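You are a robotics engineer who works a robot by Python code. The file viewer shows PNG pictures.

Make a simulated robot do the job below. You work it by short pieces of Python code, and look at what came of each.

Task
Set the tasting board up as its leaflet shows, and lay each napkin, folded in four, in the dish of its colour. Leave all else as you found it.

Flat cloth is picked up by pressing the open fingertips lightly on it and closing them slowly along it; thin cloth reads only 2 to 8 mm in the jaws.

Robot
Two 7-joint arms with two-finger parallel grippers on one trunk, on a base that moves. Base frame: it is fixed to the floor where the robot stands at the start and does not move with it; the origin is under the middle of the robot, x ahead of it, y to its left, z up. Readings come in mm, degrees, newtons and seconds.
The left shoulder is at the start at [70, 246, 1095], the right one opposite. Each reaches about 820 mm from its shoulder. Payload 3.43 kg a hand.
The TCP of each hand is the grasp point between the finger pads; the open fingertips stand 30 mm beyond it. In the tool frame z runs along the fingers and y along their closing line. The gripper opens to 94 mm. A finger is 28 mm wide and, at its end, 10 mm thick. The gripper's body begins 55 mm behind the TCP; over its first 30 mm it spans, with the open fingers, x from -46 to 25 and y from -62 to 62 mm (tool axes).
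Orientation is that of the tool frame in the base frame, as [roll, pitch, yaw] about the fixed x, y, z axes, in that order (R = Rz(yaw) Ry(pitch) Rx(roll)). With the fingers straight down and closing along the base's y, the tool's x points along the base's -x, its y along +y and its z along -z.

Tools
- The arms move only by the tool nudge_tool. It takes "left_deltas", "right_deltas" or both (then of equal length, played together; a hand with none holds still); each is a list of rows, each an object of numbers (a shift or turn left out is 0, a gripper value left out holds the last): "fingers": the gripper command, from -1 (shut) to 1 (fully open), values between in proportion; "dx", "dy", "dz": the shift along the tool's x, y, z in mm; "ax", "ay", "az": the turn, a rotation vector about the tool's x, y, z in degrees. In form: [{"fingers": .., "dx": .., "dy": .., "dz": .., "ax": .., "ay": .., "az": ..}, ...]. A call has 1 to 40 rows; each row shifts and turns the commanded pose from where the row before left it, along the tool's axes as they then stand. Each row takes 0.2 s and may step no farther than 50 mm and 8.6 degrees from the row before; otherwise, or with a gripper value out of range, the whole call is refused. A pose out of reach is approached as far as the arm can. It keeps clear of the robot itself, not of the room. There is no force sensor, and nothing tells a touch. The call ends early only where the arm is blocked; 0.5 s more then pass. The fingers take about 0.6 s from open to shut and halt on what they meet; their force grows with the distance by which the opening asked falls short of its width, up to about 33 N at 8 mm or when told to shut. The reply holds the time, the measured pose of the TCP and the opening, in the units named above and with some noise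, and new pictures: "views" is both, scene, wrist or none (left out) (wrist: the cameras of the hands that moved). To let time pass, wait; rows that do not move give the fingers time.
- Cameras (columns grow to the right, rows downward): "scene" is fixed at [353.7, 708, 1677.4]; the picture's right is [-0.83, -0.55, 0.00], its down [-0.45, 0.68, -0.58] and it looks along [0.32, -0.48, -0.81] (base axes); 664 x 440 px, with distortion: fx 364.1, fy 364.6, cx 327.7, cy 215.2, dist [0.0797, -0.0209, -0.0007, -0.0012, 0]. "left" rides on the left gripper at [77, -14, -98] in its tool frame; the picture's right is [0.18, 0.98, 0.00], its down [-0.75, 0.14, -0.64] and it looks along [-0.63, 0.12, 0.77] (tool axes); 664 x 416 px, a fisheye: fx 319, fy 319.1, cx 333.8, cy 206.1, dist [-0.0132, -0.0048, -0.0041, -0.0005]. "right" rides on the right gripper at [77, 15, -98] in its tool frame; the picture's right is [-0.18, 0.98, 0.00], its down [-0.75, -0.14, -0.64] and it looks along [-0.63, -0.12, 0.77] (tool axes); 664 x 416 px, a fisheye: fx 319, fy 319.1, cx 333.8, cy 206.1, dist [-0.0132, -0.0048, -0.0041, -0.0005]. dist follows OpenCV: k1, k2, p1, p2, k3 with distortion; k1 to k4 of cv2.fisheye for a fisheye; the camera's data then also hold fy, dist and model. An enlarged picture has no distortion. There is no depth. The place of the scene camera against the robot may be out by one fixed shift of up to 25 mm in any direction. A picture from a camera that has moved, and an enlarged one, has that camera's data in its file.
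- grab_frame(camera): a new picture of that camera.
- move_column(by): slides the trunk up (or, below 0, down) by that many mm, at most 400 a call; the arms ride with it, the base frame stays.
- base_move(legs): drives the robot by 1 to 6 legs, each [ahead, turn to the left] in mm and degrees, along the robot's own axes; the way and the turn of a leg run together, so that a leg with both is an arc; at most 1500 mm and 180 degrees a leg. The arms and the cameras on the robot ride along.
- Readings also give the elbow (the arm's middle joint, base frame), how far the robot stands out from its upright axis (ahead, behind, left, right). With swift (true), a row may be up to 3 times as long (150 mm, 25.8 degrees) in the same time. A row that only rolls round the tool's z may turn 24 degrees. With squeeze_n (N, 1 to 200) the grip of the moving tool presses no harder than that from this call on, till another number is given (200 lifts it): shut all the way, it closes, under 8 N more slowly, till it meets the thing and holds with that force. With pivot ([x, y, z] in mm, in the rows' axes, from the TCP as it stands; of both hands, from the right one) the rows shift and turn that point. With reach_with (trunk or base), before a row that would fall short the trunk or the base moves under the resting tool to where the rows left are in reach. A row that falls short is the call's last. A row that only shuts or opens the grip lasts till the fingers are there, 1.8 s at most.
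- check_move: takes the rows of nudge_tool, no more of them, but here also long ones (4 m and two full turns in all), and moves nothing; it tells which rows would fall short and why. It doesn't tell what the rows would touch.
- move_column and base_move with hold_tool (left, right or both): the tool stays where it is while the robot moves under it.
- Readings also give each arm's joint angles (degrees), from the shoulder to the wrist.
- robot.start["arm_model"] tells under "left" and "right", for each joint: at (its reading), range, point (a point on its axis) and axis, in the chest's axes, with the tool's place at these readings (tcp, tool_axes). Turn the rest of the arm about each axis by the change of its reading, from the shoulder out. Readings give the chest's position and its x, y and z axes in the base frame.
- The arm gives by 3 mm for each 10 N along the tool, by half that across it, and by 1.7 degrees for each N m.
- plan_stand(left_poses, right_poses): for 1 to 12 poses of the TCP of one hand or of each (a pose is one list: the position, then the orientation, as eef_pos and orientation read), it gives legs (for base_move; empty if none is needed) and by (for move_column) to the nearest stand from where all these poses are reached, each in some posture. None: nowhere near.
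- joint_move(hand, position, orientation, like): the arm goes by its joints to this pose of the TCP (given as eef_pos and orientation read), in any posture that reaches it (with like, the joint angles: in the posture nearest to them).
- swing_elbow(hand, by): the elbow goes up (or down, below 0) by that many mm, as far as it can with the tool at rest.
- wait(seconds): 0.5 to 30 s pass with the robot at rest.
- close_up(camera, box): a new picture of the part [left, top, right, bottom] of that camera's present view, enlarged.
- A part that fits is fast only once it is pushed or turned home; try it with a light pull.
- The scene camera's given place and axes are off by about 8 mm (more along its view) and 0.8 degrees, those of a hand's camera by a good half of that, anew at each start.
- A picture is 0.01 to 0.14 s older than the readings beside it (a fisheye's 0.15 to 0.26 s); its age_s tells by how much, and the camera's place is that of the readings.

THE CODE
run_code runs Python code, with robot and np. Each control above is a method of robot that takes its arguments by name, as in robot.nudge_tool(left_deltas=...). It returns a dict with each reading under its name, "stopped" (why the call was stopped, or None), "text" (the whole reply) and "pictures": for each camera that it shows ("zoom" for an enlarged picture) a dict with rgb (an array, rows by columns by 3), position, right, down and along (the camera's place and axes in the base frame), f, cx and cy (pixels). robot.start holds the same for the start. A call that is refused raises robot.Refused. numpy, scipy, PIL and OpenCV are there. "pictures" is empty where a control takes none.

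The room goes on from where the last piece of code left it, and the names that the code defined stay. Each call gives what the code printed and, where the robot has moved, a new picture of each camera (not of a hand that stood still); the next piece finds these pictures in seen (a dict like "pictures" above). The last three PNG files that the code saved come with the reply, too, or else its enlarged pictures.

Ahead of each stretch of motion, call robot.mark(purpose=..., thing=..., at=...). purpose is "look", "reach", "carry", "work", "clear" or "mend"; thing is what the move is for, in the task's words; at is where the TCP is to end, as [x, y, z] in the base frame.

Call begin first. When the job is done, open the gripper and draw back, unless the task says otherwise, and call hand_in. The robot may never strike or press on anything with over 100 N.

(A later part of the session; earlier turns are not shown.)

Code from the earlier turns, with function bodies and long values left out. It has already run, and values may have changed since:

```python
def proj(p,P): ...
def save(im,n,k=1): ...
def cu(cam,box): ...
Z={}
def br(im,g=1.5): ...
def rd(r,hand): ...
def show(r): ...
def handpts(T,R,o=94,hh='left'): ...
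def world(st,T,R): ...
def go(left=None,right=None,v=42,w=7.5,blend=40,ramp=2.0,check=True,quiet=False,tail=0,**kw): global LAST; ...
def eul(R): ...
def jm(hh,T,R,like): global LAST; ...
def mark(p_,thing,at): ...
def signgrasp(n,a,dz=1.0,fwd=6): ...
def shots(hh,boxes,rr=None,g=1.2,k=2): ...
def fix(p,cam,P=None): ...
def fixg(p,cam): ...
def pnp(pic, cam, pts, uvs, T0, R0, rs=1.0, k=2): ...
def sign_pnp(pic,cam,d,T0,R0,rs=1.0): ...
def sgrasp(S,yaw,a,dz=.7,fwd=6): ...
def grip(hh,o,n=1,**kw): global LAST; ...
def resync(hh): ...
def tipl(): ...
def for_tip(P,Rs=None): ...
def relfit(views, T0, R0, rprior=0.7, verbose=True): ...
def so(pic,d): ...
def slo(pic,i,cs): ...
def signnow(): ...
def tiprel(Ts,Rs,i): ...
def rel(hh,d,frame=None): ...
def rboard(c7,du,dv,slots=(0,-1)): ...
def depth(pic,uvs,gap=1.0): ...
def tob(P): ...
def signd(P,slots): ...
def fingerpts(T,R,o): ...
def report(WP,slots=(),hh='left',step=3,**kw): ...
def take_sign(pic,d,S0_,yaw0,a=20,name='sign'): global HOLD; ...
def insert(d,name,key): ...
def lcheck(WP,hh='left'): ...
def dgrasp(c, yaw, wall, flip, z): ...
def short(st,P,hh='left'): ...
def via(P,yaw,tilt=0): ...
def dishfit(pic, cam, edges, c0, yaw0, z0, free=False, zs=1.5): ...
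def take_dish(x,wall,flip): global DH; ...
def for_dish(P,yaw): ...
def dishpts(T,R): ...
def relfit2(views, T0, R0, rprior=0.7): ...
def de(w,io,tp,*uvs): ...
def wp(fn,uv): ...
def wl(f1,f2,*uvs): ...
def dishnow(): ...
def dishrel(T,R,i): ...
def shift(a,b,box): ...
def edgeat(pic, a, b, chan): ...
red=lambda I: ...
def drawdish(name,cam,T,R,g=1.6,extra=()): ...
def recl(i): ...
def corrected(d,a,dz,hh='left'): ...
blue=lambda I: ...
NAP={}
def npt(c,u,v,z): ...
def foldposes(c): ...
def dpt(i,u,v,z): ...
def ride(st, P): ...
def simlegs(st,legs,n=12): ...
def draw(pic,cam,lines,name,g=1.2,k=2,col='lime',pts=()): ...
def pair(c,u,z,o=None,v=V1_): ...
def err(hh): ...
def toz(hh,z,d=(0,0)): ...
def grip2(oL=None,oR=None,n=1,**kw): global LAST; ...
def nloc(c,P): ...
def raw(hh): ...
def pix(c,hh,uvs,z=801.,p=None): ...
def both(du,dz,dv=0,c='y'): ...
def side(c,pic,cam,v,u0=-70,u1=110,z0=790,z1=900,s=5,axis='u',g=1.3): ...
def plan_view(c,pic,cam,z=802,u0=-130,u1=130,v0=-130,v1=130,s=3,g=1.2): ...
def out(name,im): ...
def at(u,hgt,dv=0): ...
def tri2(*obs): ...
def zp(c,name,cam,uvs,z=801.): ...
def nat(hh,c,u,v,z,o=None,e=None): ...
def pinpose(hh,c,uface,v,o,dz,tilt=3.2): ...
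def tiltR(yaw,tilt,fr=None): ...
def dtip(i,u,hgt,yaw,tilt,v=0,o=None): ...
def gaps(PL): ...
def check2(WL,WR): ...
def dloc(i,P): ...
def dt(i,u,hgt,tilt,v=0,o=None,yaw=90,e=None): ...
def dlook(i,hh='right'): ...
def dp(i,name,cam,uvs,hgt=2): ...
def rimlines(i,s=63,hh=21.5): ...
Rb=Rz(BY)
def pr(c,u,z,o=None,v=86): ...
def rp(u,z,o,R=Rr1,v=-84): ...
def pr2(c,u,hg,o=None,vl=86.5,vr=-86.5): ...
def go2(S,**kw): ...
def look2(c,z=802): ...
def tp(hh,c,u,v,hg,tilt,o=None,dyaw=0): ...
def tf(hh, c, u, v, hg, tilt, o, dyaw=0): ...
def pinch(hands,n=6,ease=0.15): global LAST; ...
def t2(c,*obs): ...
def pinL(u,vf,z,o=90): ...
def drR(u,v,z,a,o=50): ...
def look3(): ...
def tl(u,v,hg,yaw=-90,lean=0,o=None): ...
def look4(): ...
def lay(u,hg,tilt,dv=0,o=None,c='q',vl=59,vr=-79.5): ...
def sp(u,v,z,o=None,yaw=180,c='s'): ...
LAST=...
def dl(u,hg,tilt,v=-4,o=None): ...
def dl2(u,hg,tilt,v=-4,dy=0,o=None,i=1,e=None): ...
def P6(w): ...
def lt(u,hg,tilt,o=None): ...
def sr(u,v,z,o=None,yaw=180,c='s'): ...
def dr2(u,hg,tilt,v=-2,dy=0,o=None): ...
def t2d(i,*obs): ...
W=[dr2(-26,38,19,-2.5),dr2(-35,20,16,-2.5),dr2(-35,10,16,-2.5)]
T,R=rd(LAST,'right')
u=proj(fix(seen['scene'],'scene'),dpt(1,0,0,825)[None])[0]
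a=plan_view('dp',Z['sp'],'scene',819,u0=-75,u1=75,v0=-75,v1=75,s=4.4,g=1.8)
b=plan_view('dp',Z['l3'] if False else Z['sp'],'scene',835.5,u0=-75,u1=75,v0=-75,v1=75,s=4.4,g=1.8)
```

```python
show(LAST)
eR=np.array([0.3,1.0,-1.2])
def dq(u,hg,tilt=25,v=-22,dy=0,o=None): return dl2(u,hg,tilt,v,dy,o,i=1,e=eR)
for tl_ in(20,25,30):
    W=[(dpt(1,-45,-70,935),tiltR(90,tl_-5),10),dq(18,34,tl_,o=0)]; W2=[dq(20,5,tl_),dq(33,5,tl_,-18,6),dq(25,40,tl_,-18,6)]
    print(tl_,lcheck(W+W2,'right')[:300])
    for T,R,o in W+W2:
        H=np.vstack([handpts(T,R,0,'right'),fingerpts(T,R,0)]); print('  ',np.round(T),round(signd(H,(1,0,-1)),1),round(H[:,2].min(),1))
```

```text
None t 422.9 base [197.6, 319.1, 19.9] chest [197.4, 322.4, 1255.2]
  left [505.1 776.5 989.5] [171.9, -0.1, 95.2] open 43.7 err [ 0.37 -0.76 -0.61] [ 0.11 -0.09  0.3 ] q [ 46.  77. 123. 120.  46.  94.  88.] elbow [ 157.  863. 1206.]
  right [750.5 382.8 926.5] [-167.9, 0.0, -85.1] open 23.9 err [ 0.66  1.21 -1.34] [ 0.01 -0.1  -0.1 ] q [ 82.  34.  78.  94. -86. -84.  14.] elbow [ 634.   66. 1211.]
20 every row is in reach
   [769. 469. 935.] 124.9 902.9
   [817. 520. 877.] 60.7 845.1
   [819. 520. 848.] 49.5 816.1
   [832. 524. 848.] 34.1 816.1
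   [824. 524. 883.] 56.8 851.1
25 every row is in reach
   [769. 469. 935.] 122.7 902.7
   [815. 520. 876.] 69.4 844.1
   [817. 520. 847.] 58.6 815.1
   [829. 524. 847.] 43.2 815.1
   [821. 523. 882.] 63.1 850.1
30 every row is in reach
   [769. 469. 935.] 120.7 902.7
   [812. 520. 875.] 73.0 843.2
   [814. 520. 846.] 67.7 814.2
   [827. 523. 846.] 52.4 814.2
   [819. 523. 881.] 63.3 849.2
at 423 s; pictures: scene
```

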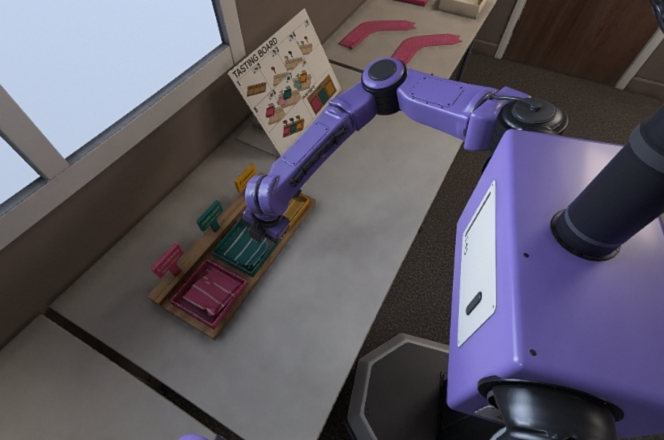

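```python
W=[(dpt(1,-40,-65,930),tiltR(90,16),8),dq(18,34,20,o=0)]
mark('mend','pink napkin',dq(20,6,20)[0])
go(right=W,v=26,w=5,blend=30)
shots('right',{'r':[200,20,480,290],'r2':[255,55,375,150]},g=1.8)
T,R=rd(LAST,'right'); print(dloc(1,T+R[:,2]*30))
out('pv',plan_view('dp',Z['r'],'right',818,u0=-75,u1=75,v0=-75,v1=75,s=6,g=1.8))
```

```text
9 rows
None t 425.2 base [197.6, 319.1, 19.9] chest [198.5, 322.5, 1259.0]
  left [505.3 776.5 989.3] [171.9, -0.1, 95.2] open 43.7 err [ 0.57 -0.76 -0.81] [ 0.11 -0.09  0.3 ] q [ 46.  77. 123. 120.  46.  94.  88.] elbow [ 159.  863. 1207.]
  right [817.2 519.1 877.4] [-160.2, 0.0, -85.3] open 0.1 err [ 0.27 -0.93  0.01] [-0.02  0.2  -0.3 ] q [ 74.  -1.  78.  42. -92. -73.  -1.] elbow [ 593.  242. 1171.]
right given cam offset [ 76.75  15.63 -97.56]
[ 17.7 -24.   35.2]
at 425 s; pictures: scene, right, r.png, r2.png, pv.png
```

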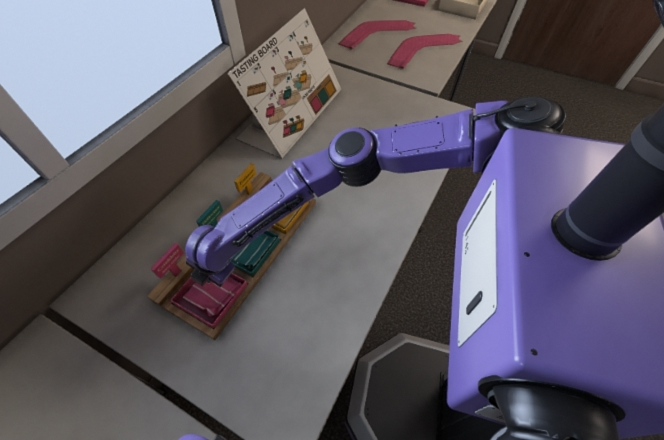

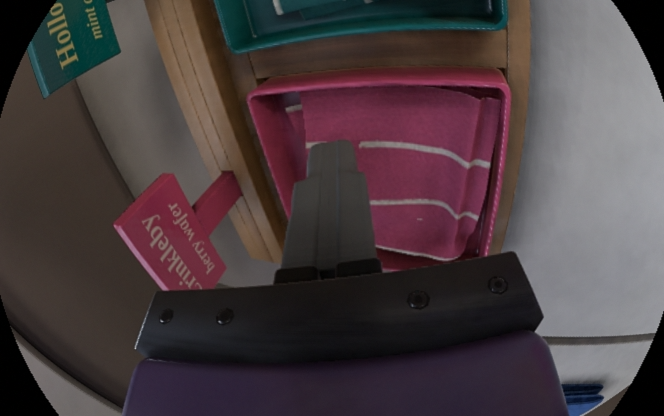

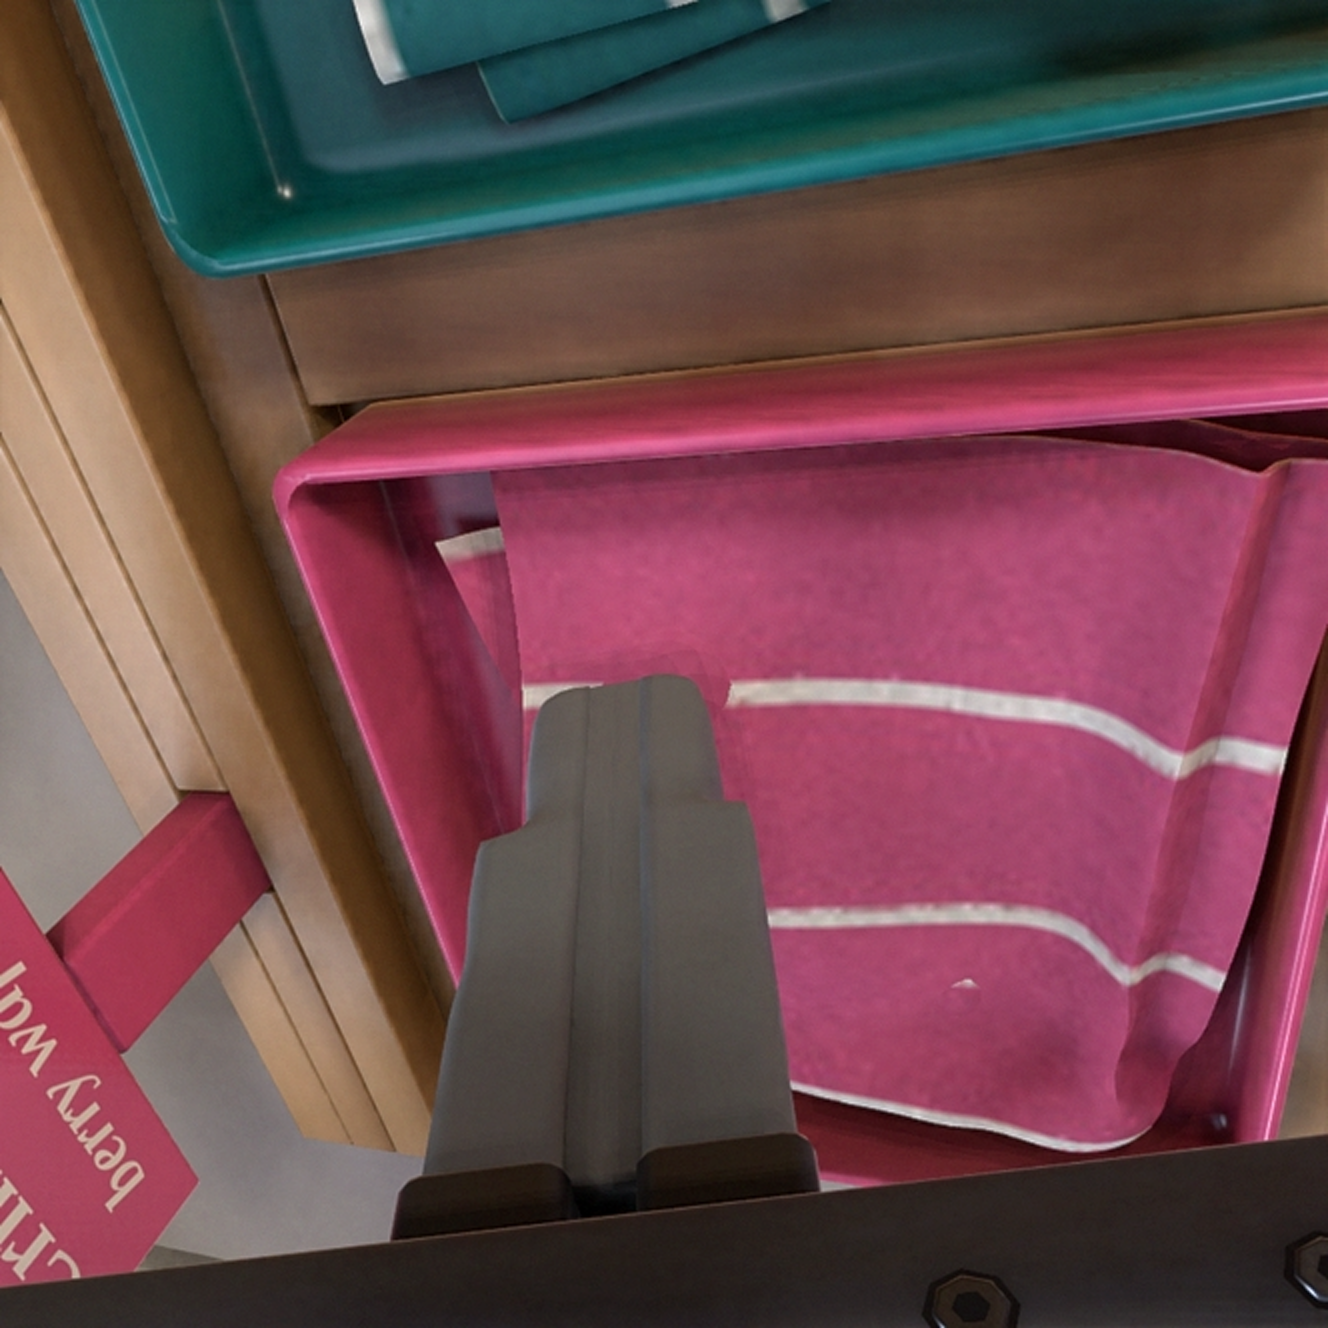

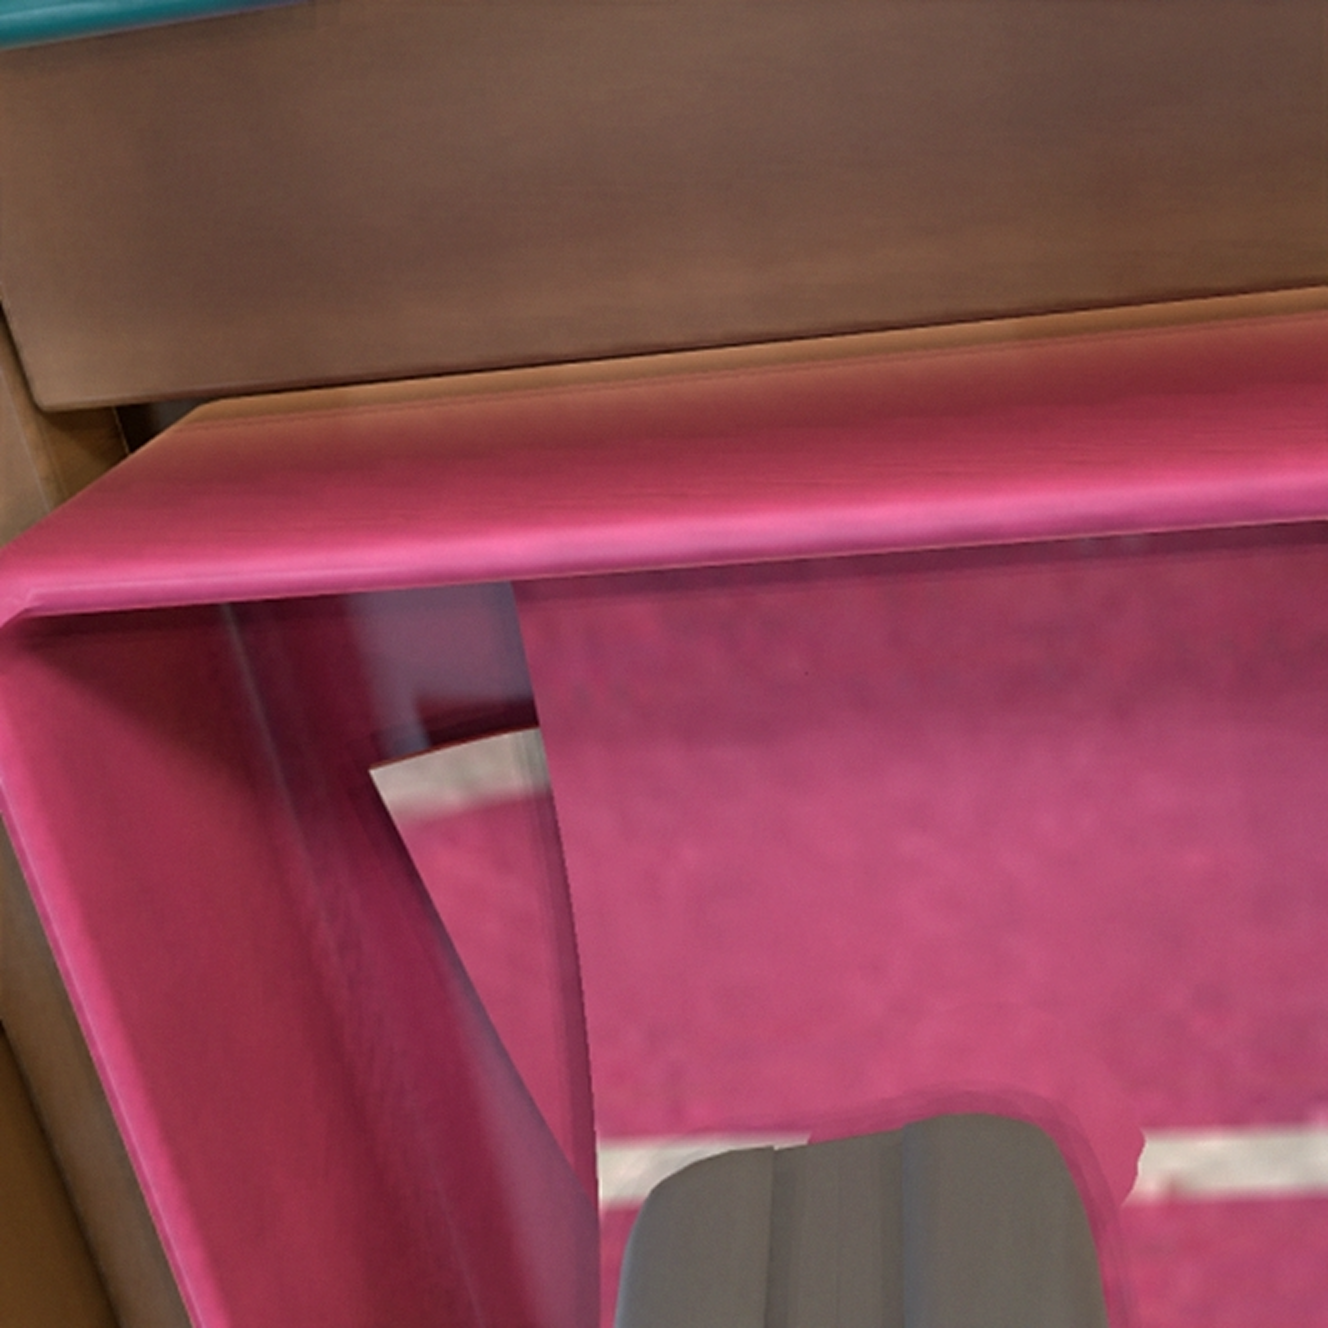

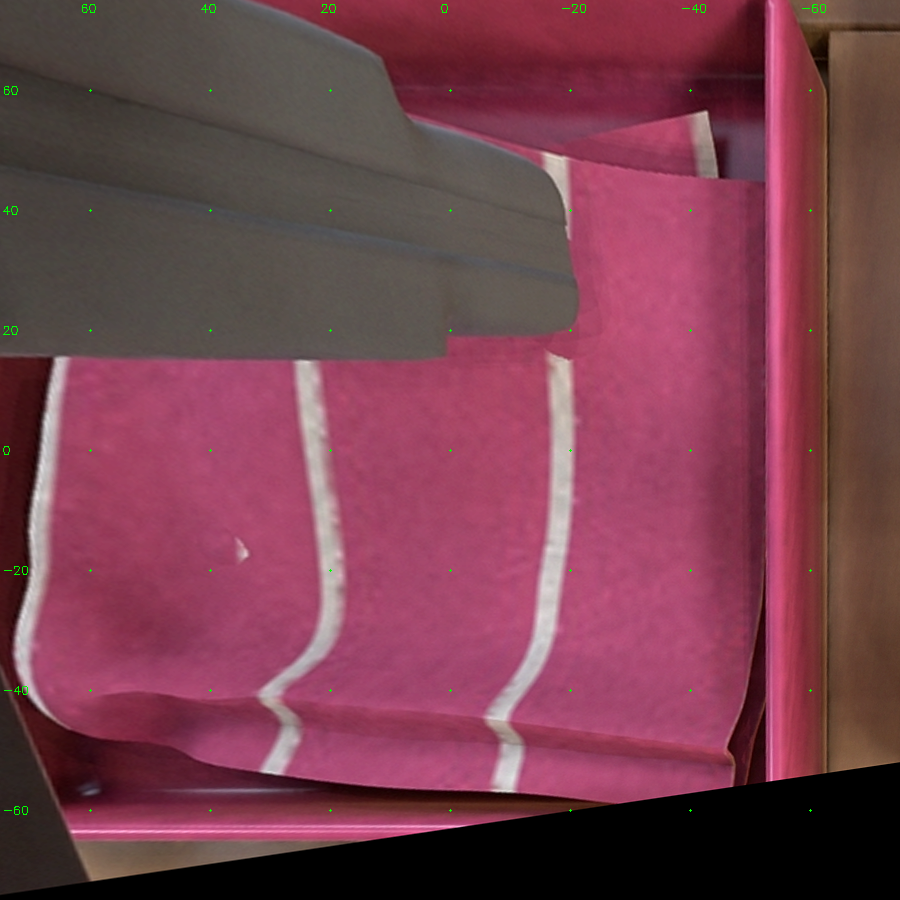

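```python
P={'tri':((670,578),(965,985)),'A right stripe':((900,443),(1182,765)),'A left stripe':((780,570),(1130,975)),'patch':((703,335),(730,693)),'A edge':((1010,332),(1265,473)),'3rd corner':((621,172),(436,542)),'hem stripe':((587,261),(523,697)),'C left':((825,612),(1222,983)),'C right':((943,479),(1285,760)),'rim corner':((612,66),(288,487))}
for k,(a,b) in P.items(): print(k,*t2d(1,(Z['sp'],'scene',a),(Z['r'],'right',b)))
u=proj(fix(seen['scene'],'scene'),dpt(1,0,10,825)[None])[0]
shots('right',{'r3':[380,130,510,275]},g=1.9)
shots('left',{'l':[400,190,560,320]},g=1.9)
```

```text
tri [-20.4  23.3  15.2] [2. 2.]
A right stripe [-46.2 -21.2  22.4] [2.1 2.1]
A left stripe [-42.5  12.3  22.1] [1.7 1.7]
patch [ 10.7 -23.3  11.3] [1.8 1.8]
A edge [-50.2 -53.2  19.7] [1.5 1.5]
3rd corner [ 51.4 -45.3   9.6] [1.1 1.1]
hem stripe [ 41.3 -23.9  14.6] [1.3 1.3]
C left [-54.2  14.6  19.2] [2.3 2.3]
C right [-57.1 -20.   18.6] [2.3 2.3]
rim corner [ 60.1 -59.9  25.9] [0.5 0.5]
right given cam offset [ 76.75  15.63 -97.56]
left given cam offset [ 76.54 -15.58 -98.44]
at 425 s; pictures: r3.png, l.png
```

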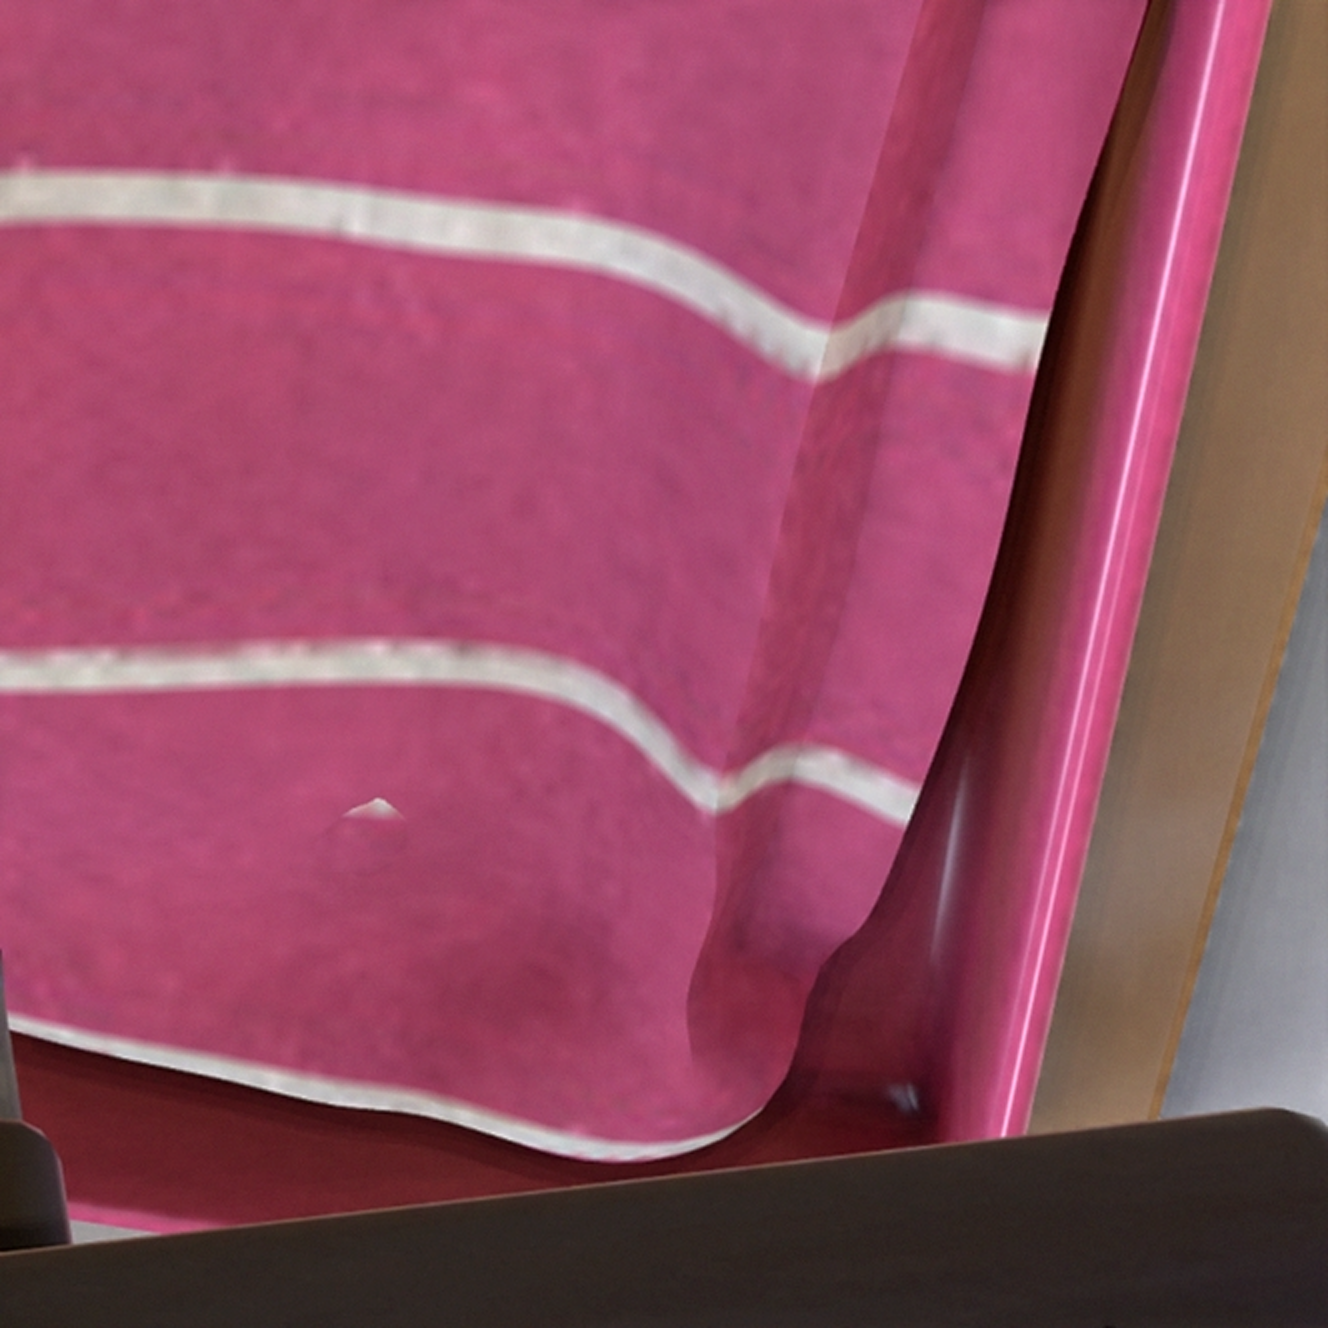

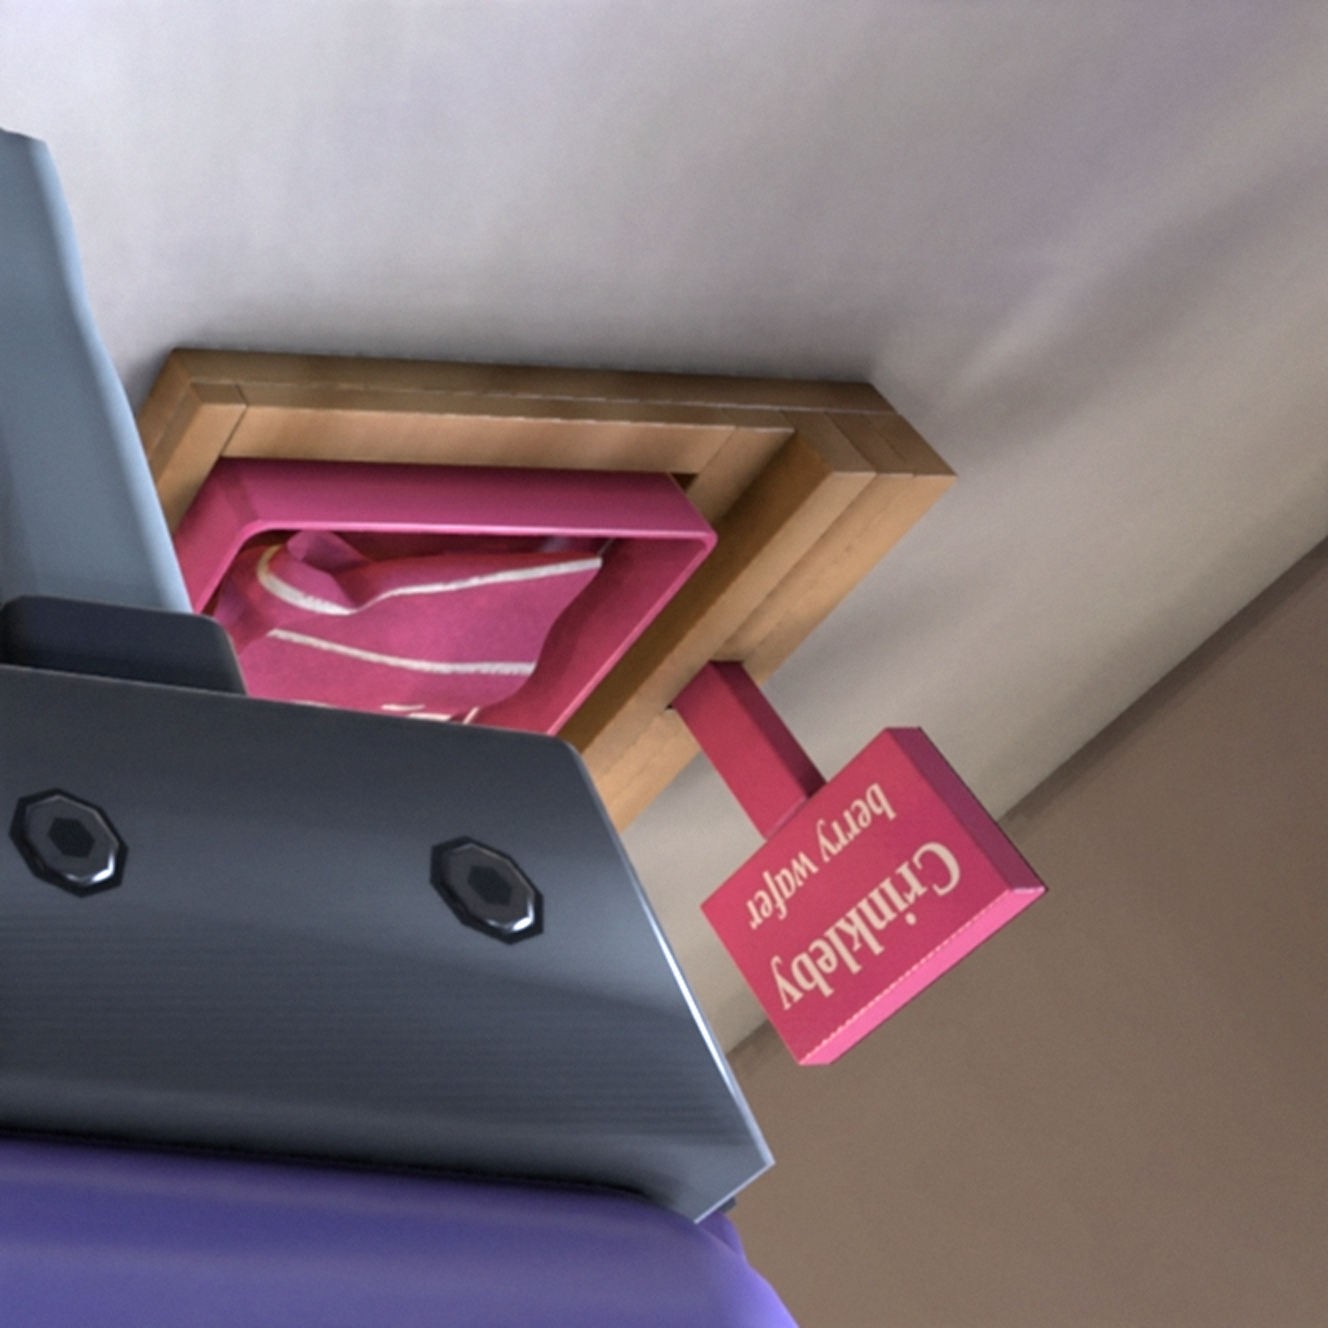

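```python
eR=np.array([0.3,-0.6,0.])
mark('mend','pink napkin',dq(19,5,20)[0])
go(right=[dq(19,12,20,o=0),dq(19,5,20,o=0)],v=5,blend=2)
T,R=rd(LAST,'right'); print(dloc(1,T+R[:,2]*30),err('right'))
shots('right',{'r':[200,40,500,300]},g=1.8)
```

```text
8 rows
None t 427.0 base [197.6, 319.1, 19.9] chest [196.3, 322.0, 1257.3]
  left [503.4 776.8 988.4] [171.8, -0.2, 95.2] open 43.7 err [-1.33 -0.46 -1.71] [ 0.22 -0.18  0.3 ] q [ 46.  77. 123. 120.  46.  94.  88.] elbow [ 159.  863. 1207.]
  right [816.7 522.4 850.3] [-160.0, 0.0, -85.2] open 0.1 err [-1.22  0.68  3.11] [-0.  -0.  -0.2] q [ 70.  -6.  77.  32. -93. -68.  -6.] elbow [ 577.  260. 1156.]
[ 17.6 -20.6   8.1] [-1.22  0.68  3.11]
right given cam offset [ 78.76  13.63 -95.74]
at 427 s; pictures: scene, right, r.png
```

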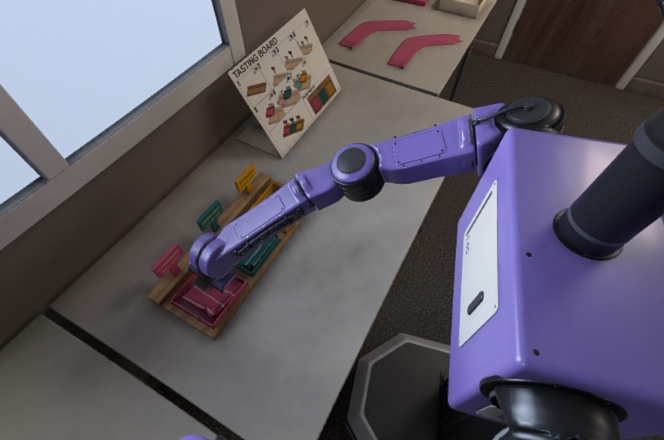

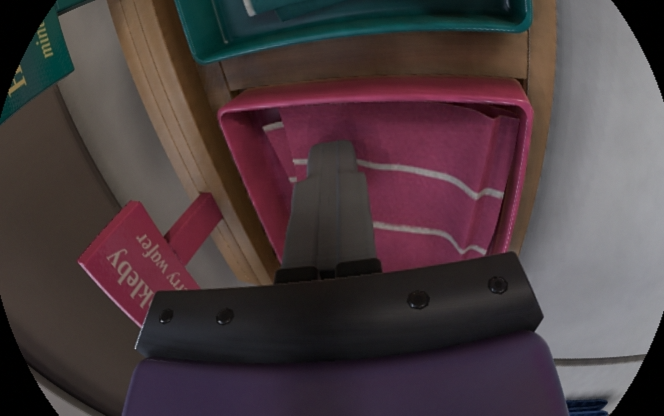

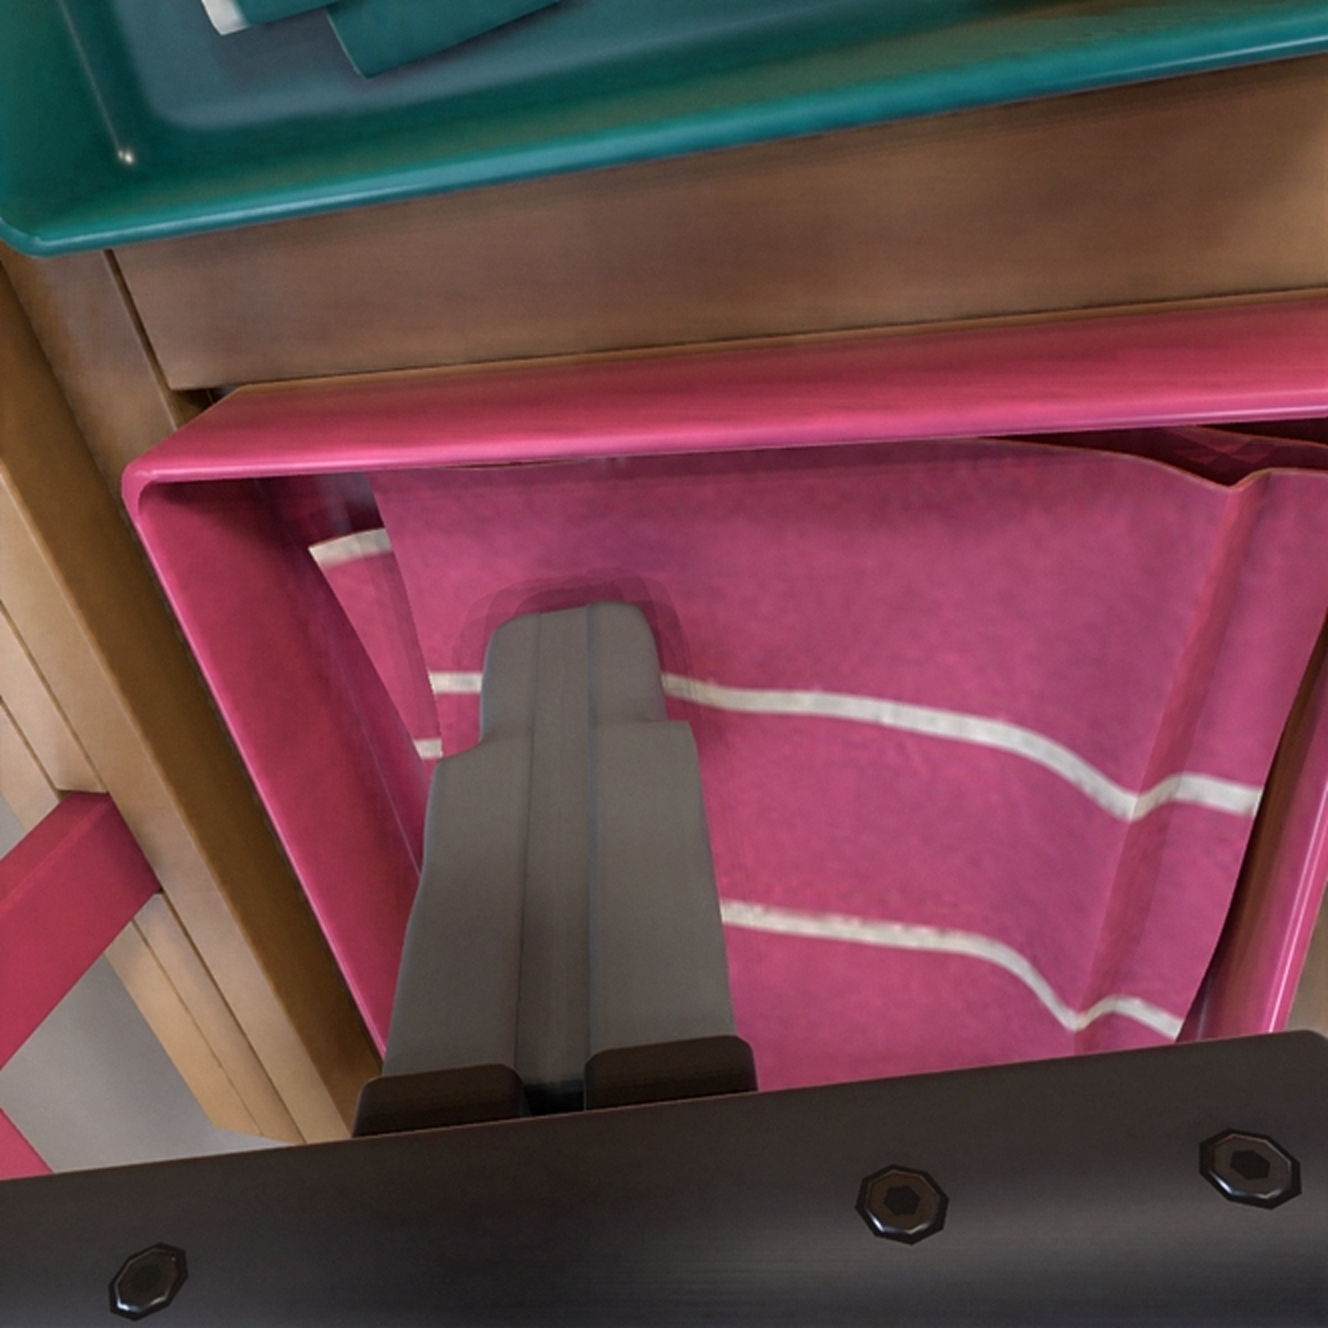

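```python
mark('mend','pink napkin',dq(32,6,20,-17.5,6)[0])
go(right=[dq(21,5.9,20,-21.3,1,0),dq(32,5.9,20,-17.5,6,0)],v=2.5,w=1.5,blend=0)
T,R=rd(LAST,'right'); print(dloc(1,T+R[:,2]*30),err('right'))
shots('right',{'r':[220,40,520,300],'r2':[245,80,365,180]},g=1.8)
u=proj(fix(seen['scene'],'scene'),dpt(1,0,0,825)[None])[0]
Z['sp2']=cu('scene',[int(u[0]-40),int(u[1]-37),int(u[0]+40),int(u[1]+37)]); save(br(Z['sp2']['rgb'],1.8),'sp.png',2)
```

```text
8 rows
None t 428.8 base [197.6, 319.1, 19.9] chest [196.4, 322.2, 1257.1]
  left [503.4 776.9 988.2] [171.9, -0.2, 95.2] open 43.7 err [-1.33 -0.36 -1.91] [ 0.21 -0.08  0.3 ] q [ 46.  77. 123. 120.  46.  94.  88.] elbow [ 159.  863. 1207.]
  right [829.9 526.3 848.6] [-160.0, -0.1, -79.1] open 0.1 err [-0.73  0.03  0.51] [-0.1  -0.02 -0.1 ] q [ 69. -11.  78.  22. -90. -64. -21.] elbow [ 564.  279. 1151.]
[ 31.  -16.8   6.4] [-0.73  0.03  0.51]
right given cam offset [ 77.03  14.06 -97.56]
at 429 s; pictures: scene, right, r.png, r2.png, sp.png
```

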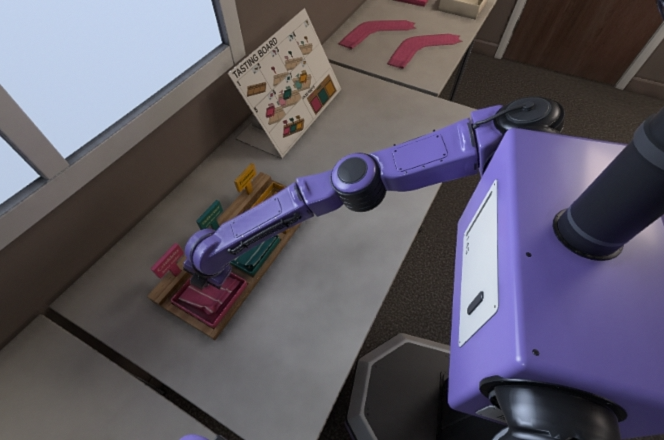

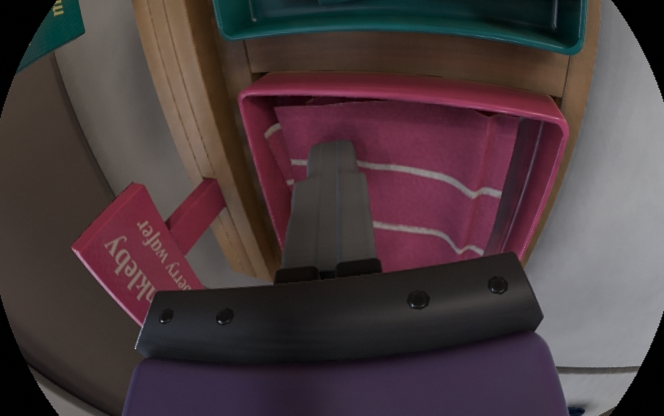

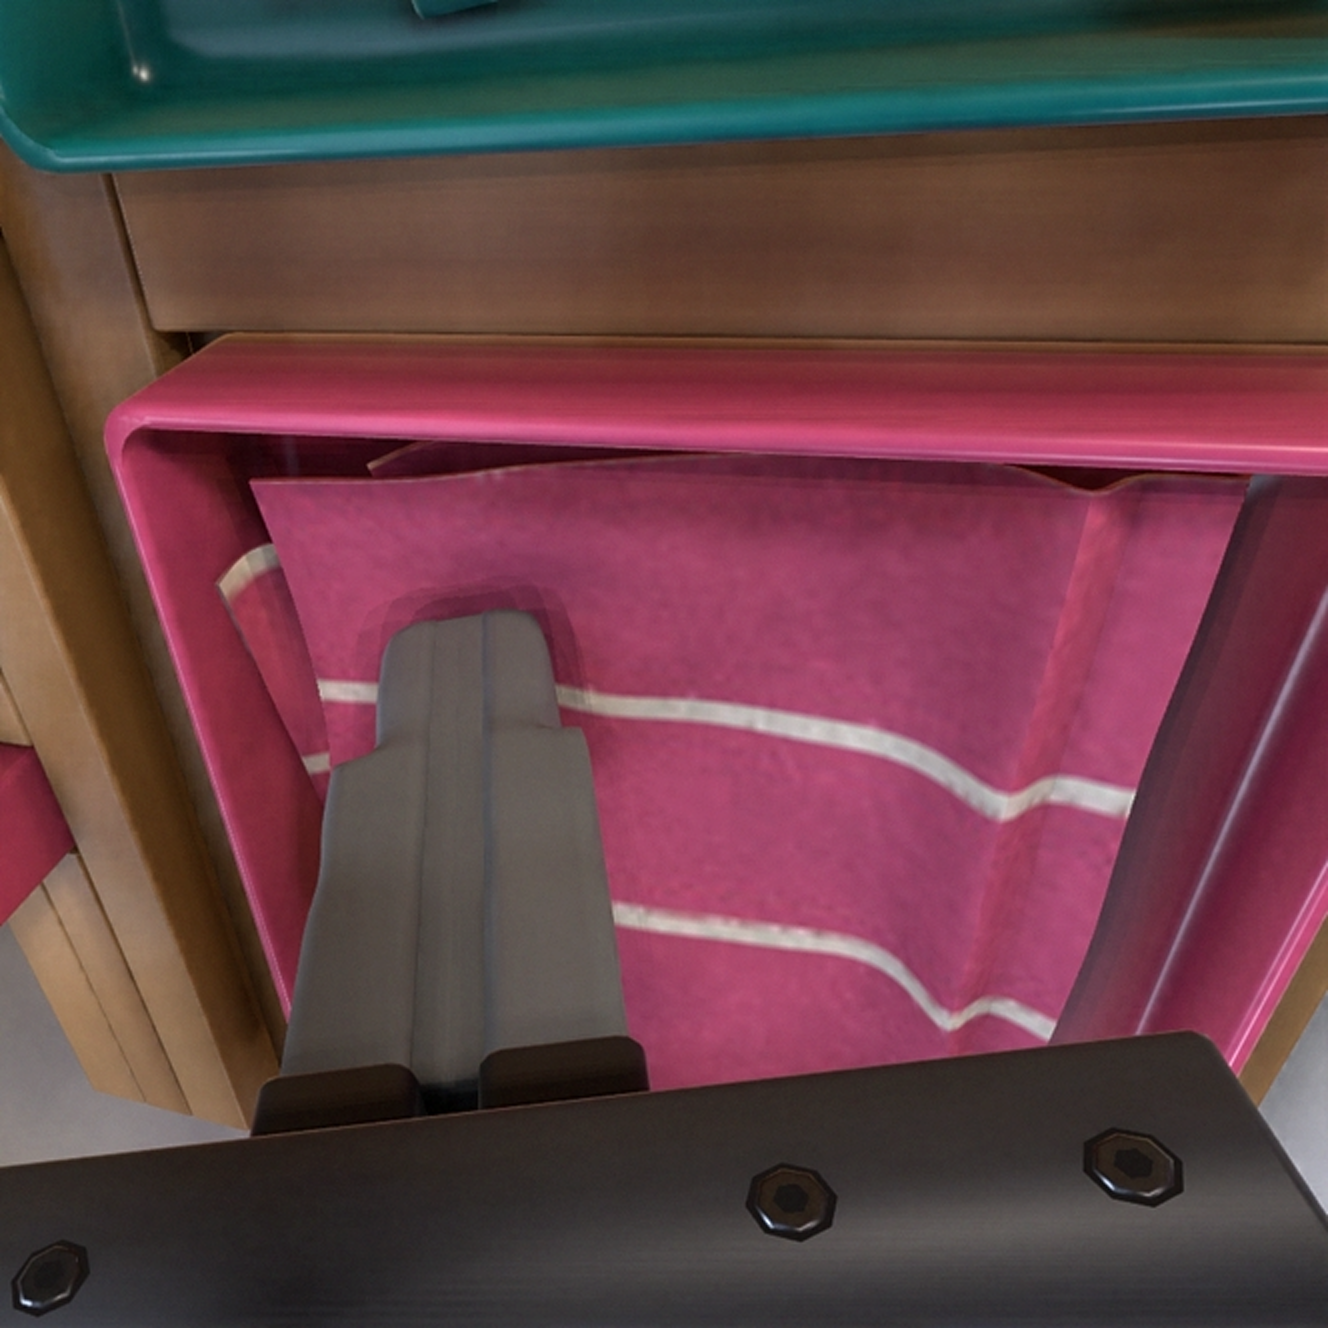

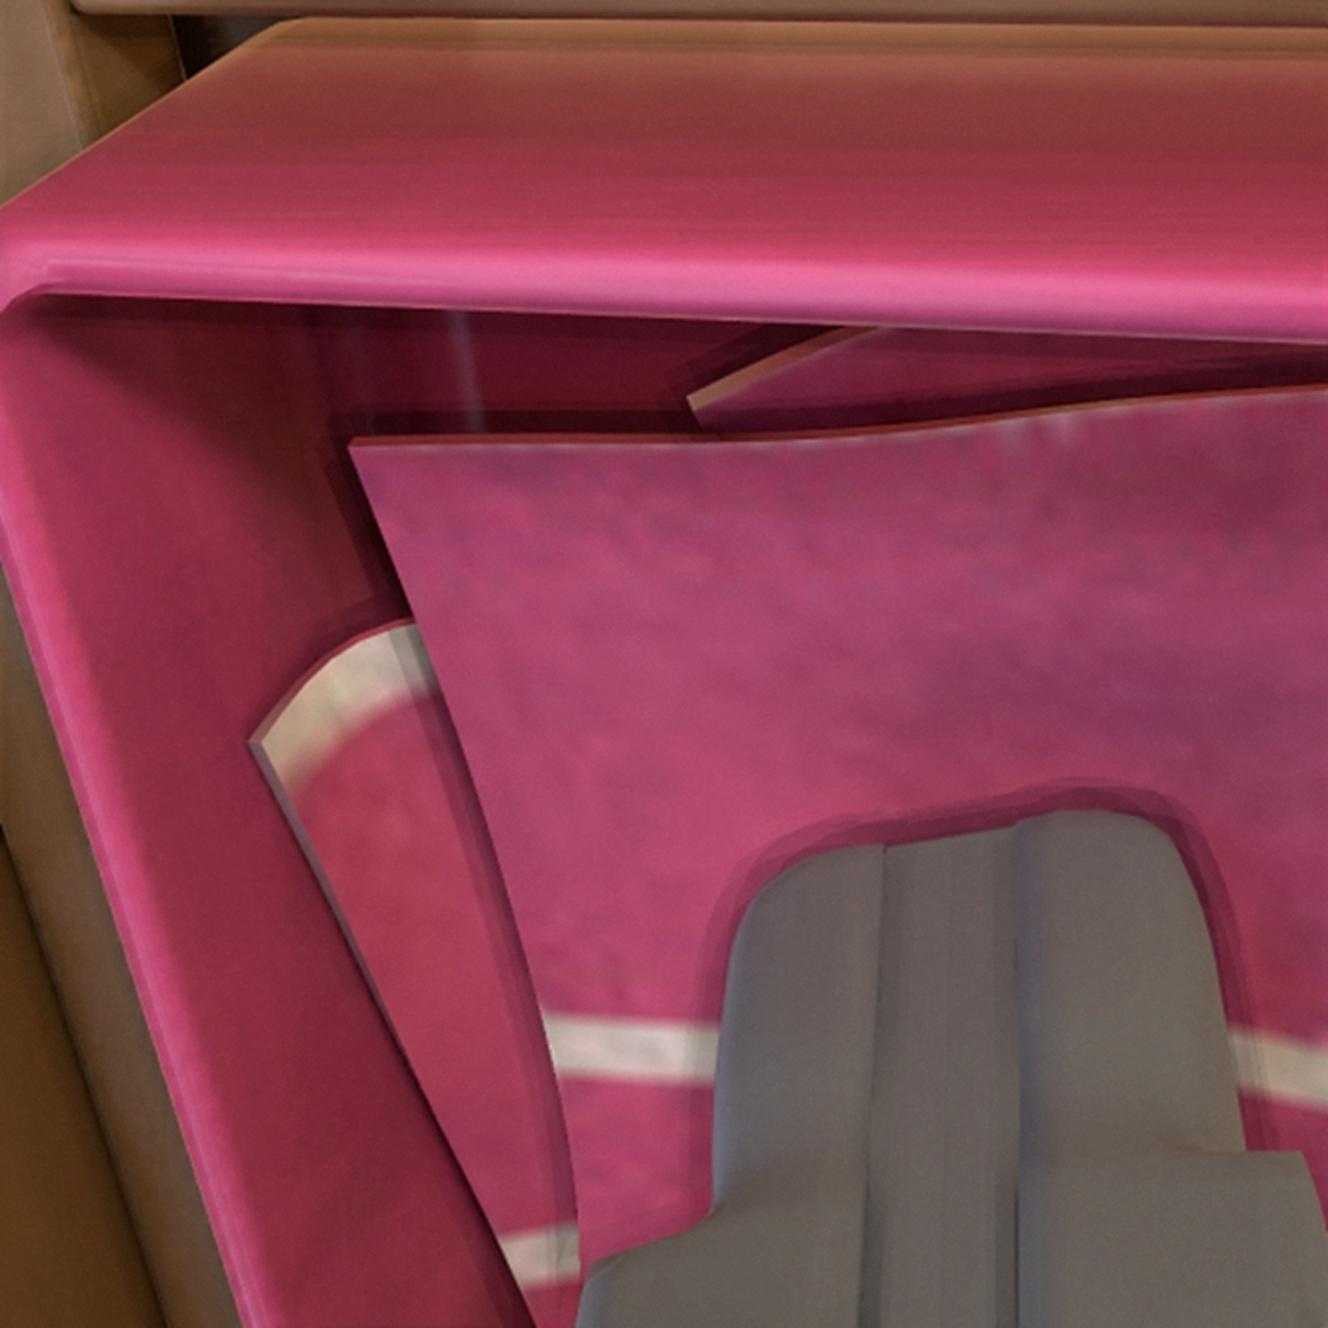

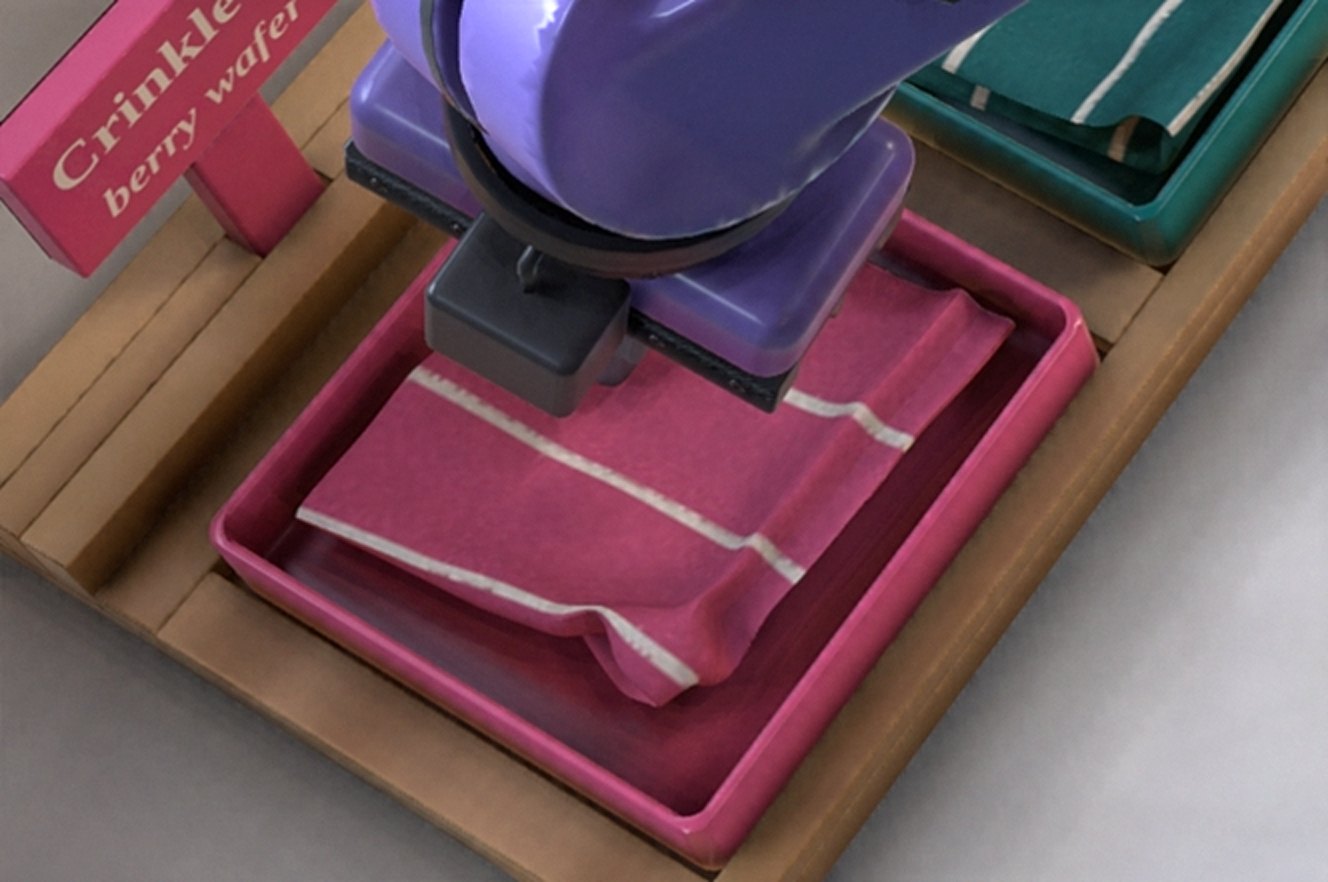

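```python
for nm,uv in(('top',(352,440)),('bottom',(688,398)),('3rd',(250,743))):
    print(nm,[dp(1,'r2','right',[uv],hg)[0].round(1).tolist() for hg in(3,7,11,15)])
print('rim',dp(1,'r','right',[(118,425)],21.5).round(1), 'floor edge',dp(1,'r2','right',[(462,330)],0).round(1))
```

```text
top [[60.7, -45.2, 3.0], [58.1, -47.1, 7.0], [55.4, -49.0, 11.0], [52.8, -50.9, 15.0]]
bottom [[43.9, -48.1, 3.0], [41.8, -49.9, 7.0], [39.7, -51.7, 11.0], [37.7, -53.5, 15.0]]
3rd [[70.3, -29.3, 3.0], [67.3, -31.8, 7.0], [64.4, -34.2, 11.0], [61.4, -36.7, 15.0]]
rim [[ 63.7 -59.2  21.5]] floor edge [[ 55.9 -49.2   0. ]]
at 429 s; pictures: none, as the robot has not moved
```

```python
mark('clear','pink napkin',dq(0,75,18,-10,3)[0])
go(right=[dq(31,18,20,-17.5,6,0),dq(22,42,20,-15,5,6),dq(0,75,18,-10,3,30)],v=11,w=4,blend=8)
shots('right',{'r':[190,0,470,270],'r2':[215,35,335,135]},g=1.8)
u=proj(fix(seen['scene'],'scene'),dpt(1,0,0,825)[None])[0]
Z['sp2']=cu('scene',[int(u[0]-40),int(u[1]-37),int(u[0]+40),int(u[1]+37)]); save(br(Z['sp2']['rgb'],1.8),'sp.png',2)
```

```text
9 rows
None t 431.5 base [197.6, 319.1, 19.9] chest [199.3, 322.6, 1258.1]
  left [504.4 776.6 988.6] [171.9, -0.1, 95.2] open 43.7 err [-0.33 -0.66 -1.51] [ 0.11 -0.09  0.3 ] q [ 46.  77. 123. 120.  46.  94.  88.] elbow [ 159.  863. 1207.]
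  right [798.2 532.1 918.7] [-162.2, -0.1, -82.1] open 30.2 err [-0.79  0.48  1.17] [-0.13  0.18 -0.1 ] q [ 77.   2.  81.  51. -88. -80.   1.] elbow [ 604.  231. 1188.]
right given cam offset [ 76.93  13.63 -96.76]
at 431 s; pictures: scene, right, r.png, r2.png, sp.png
```

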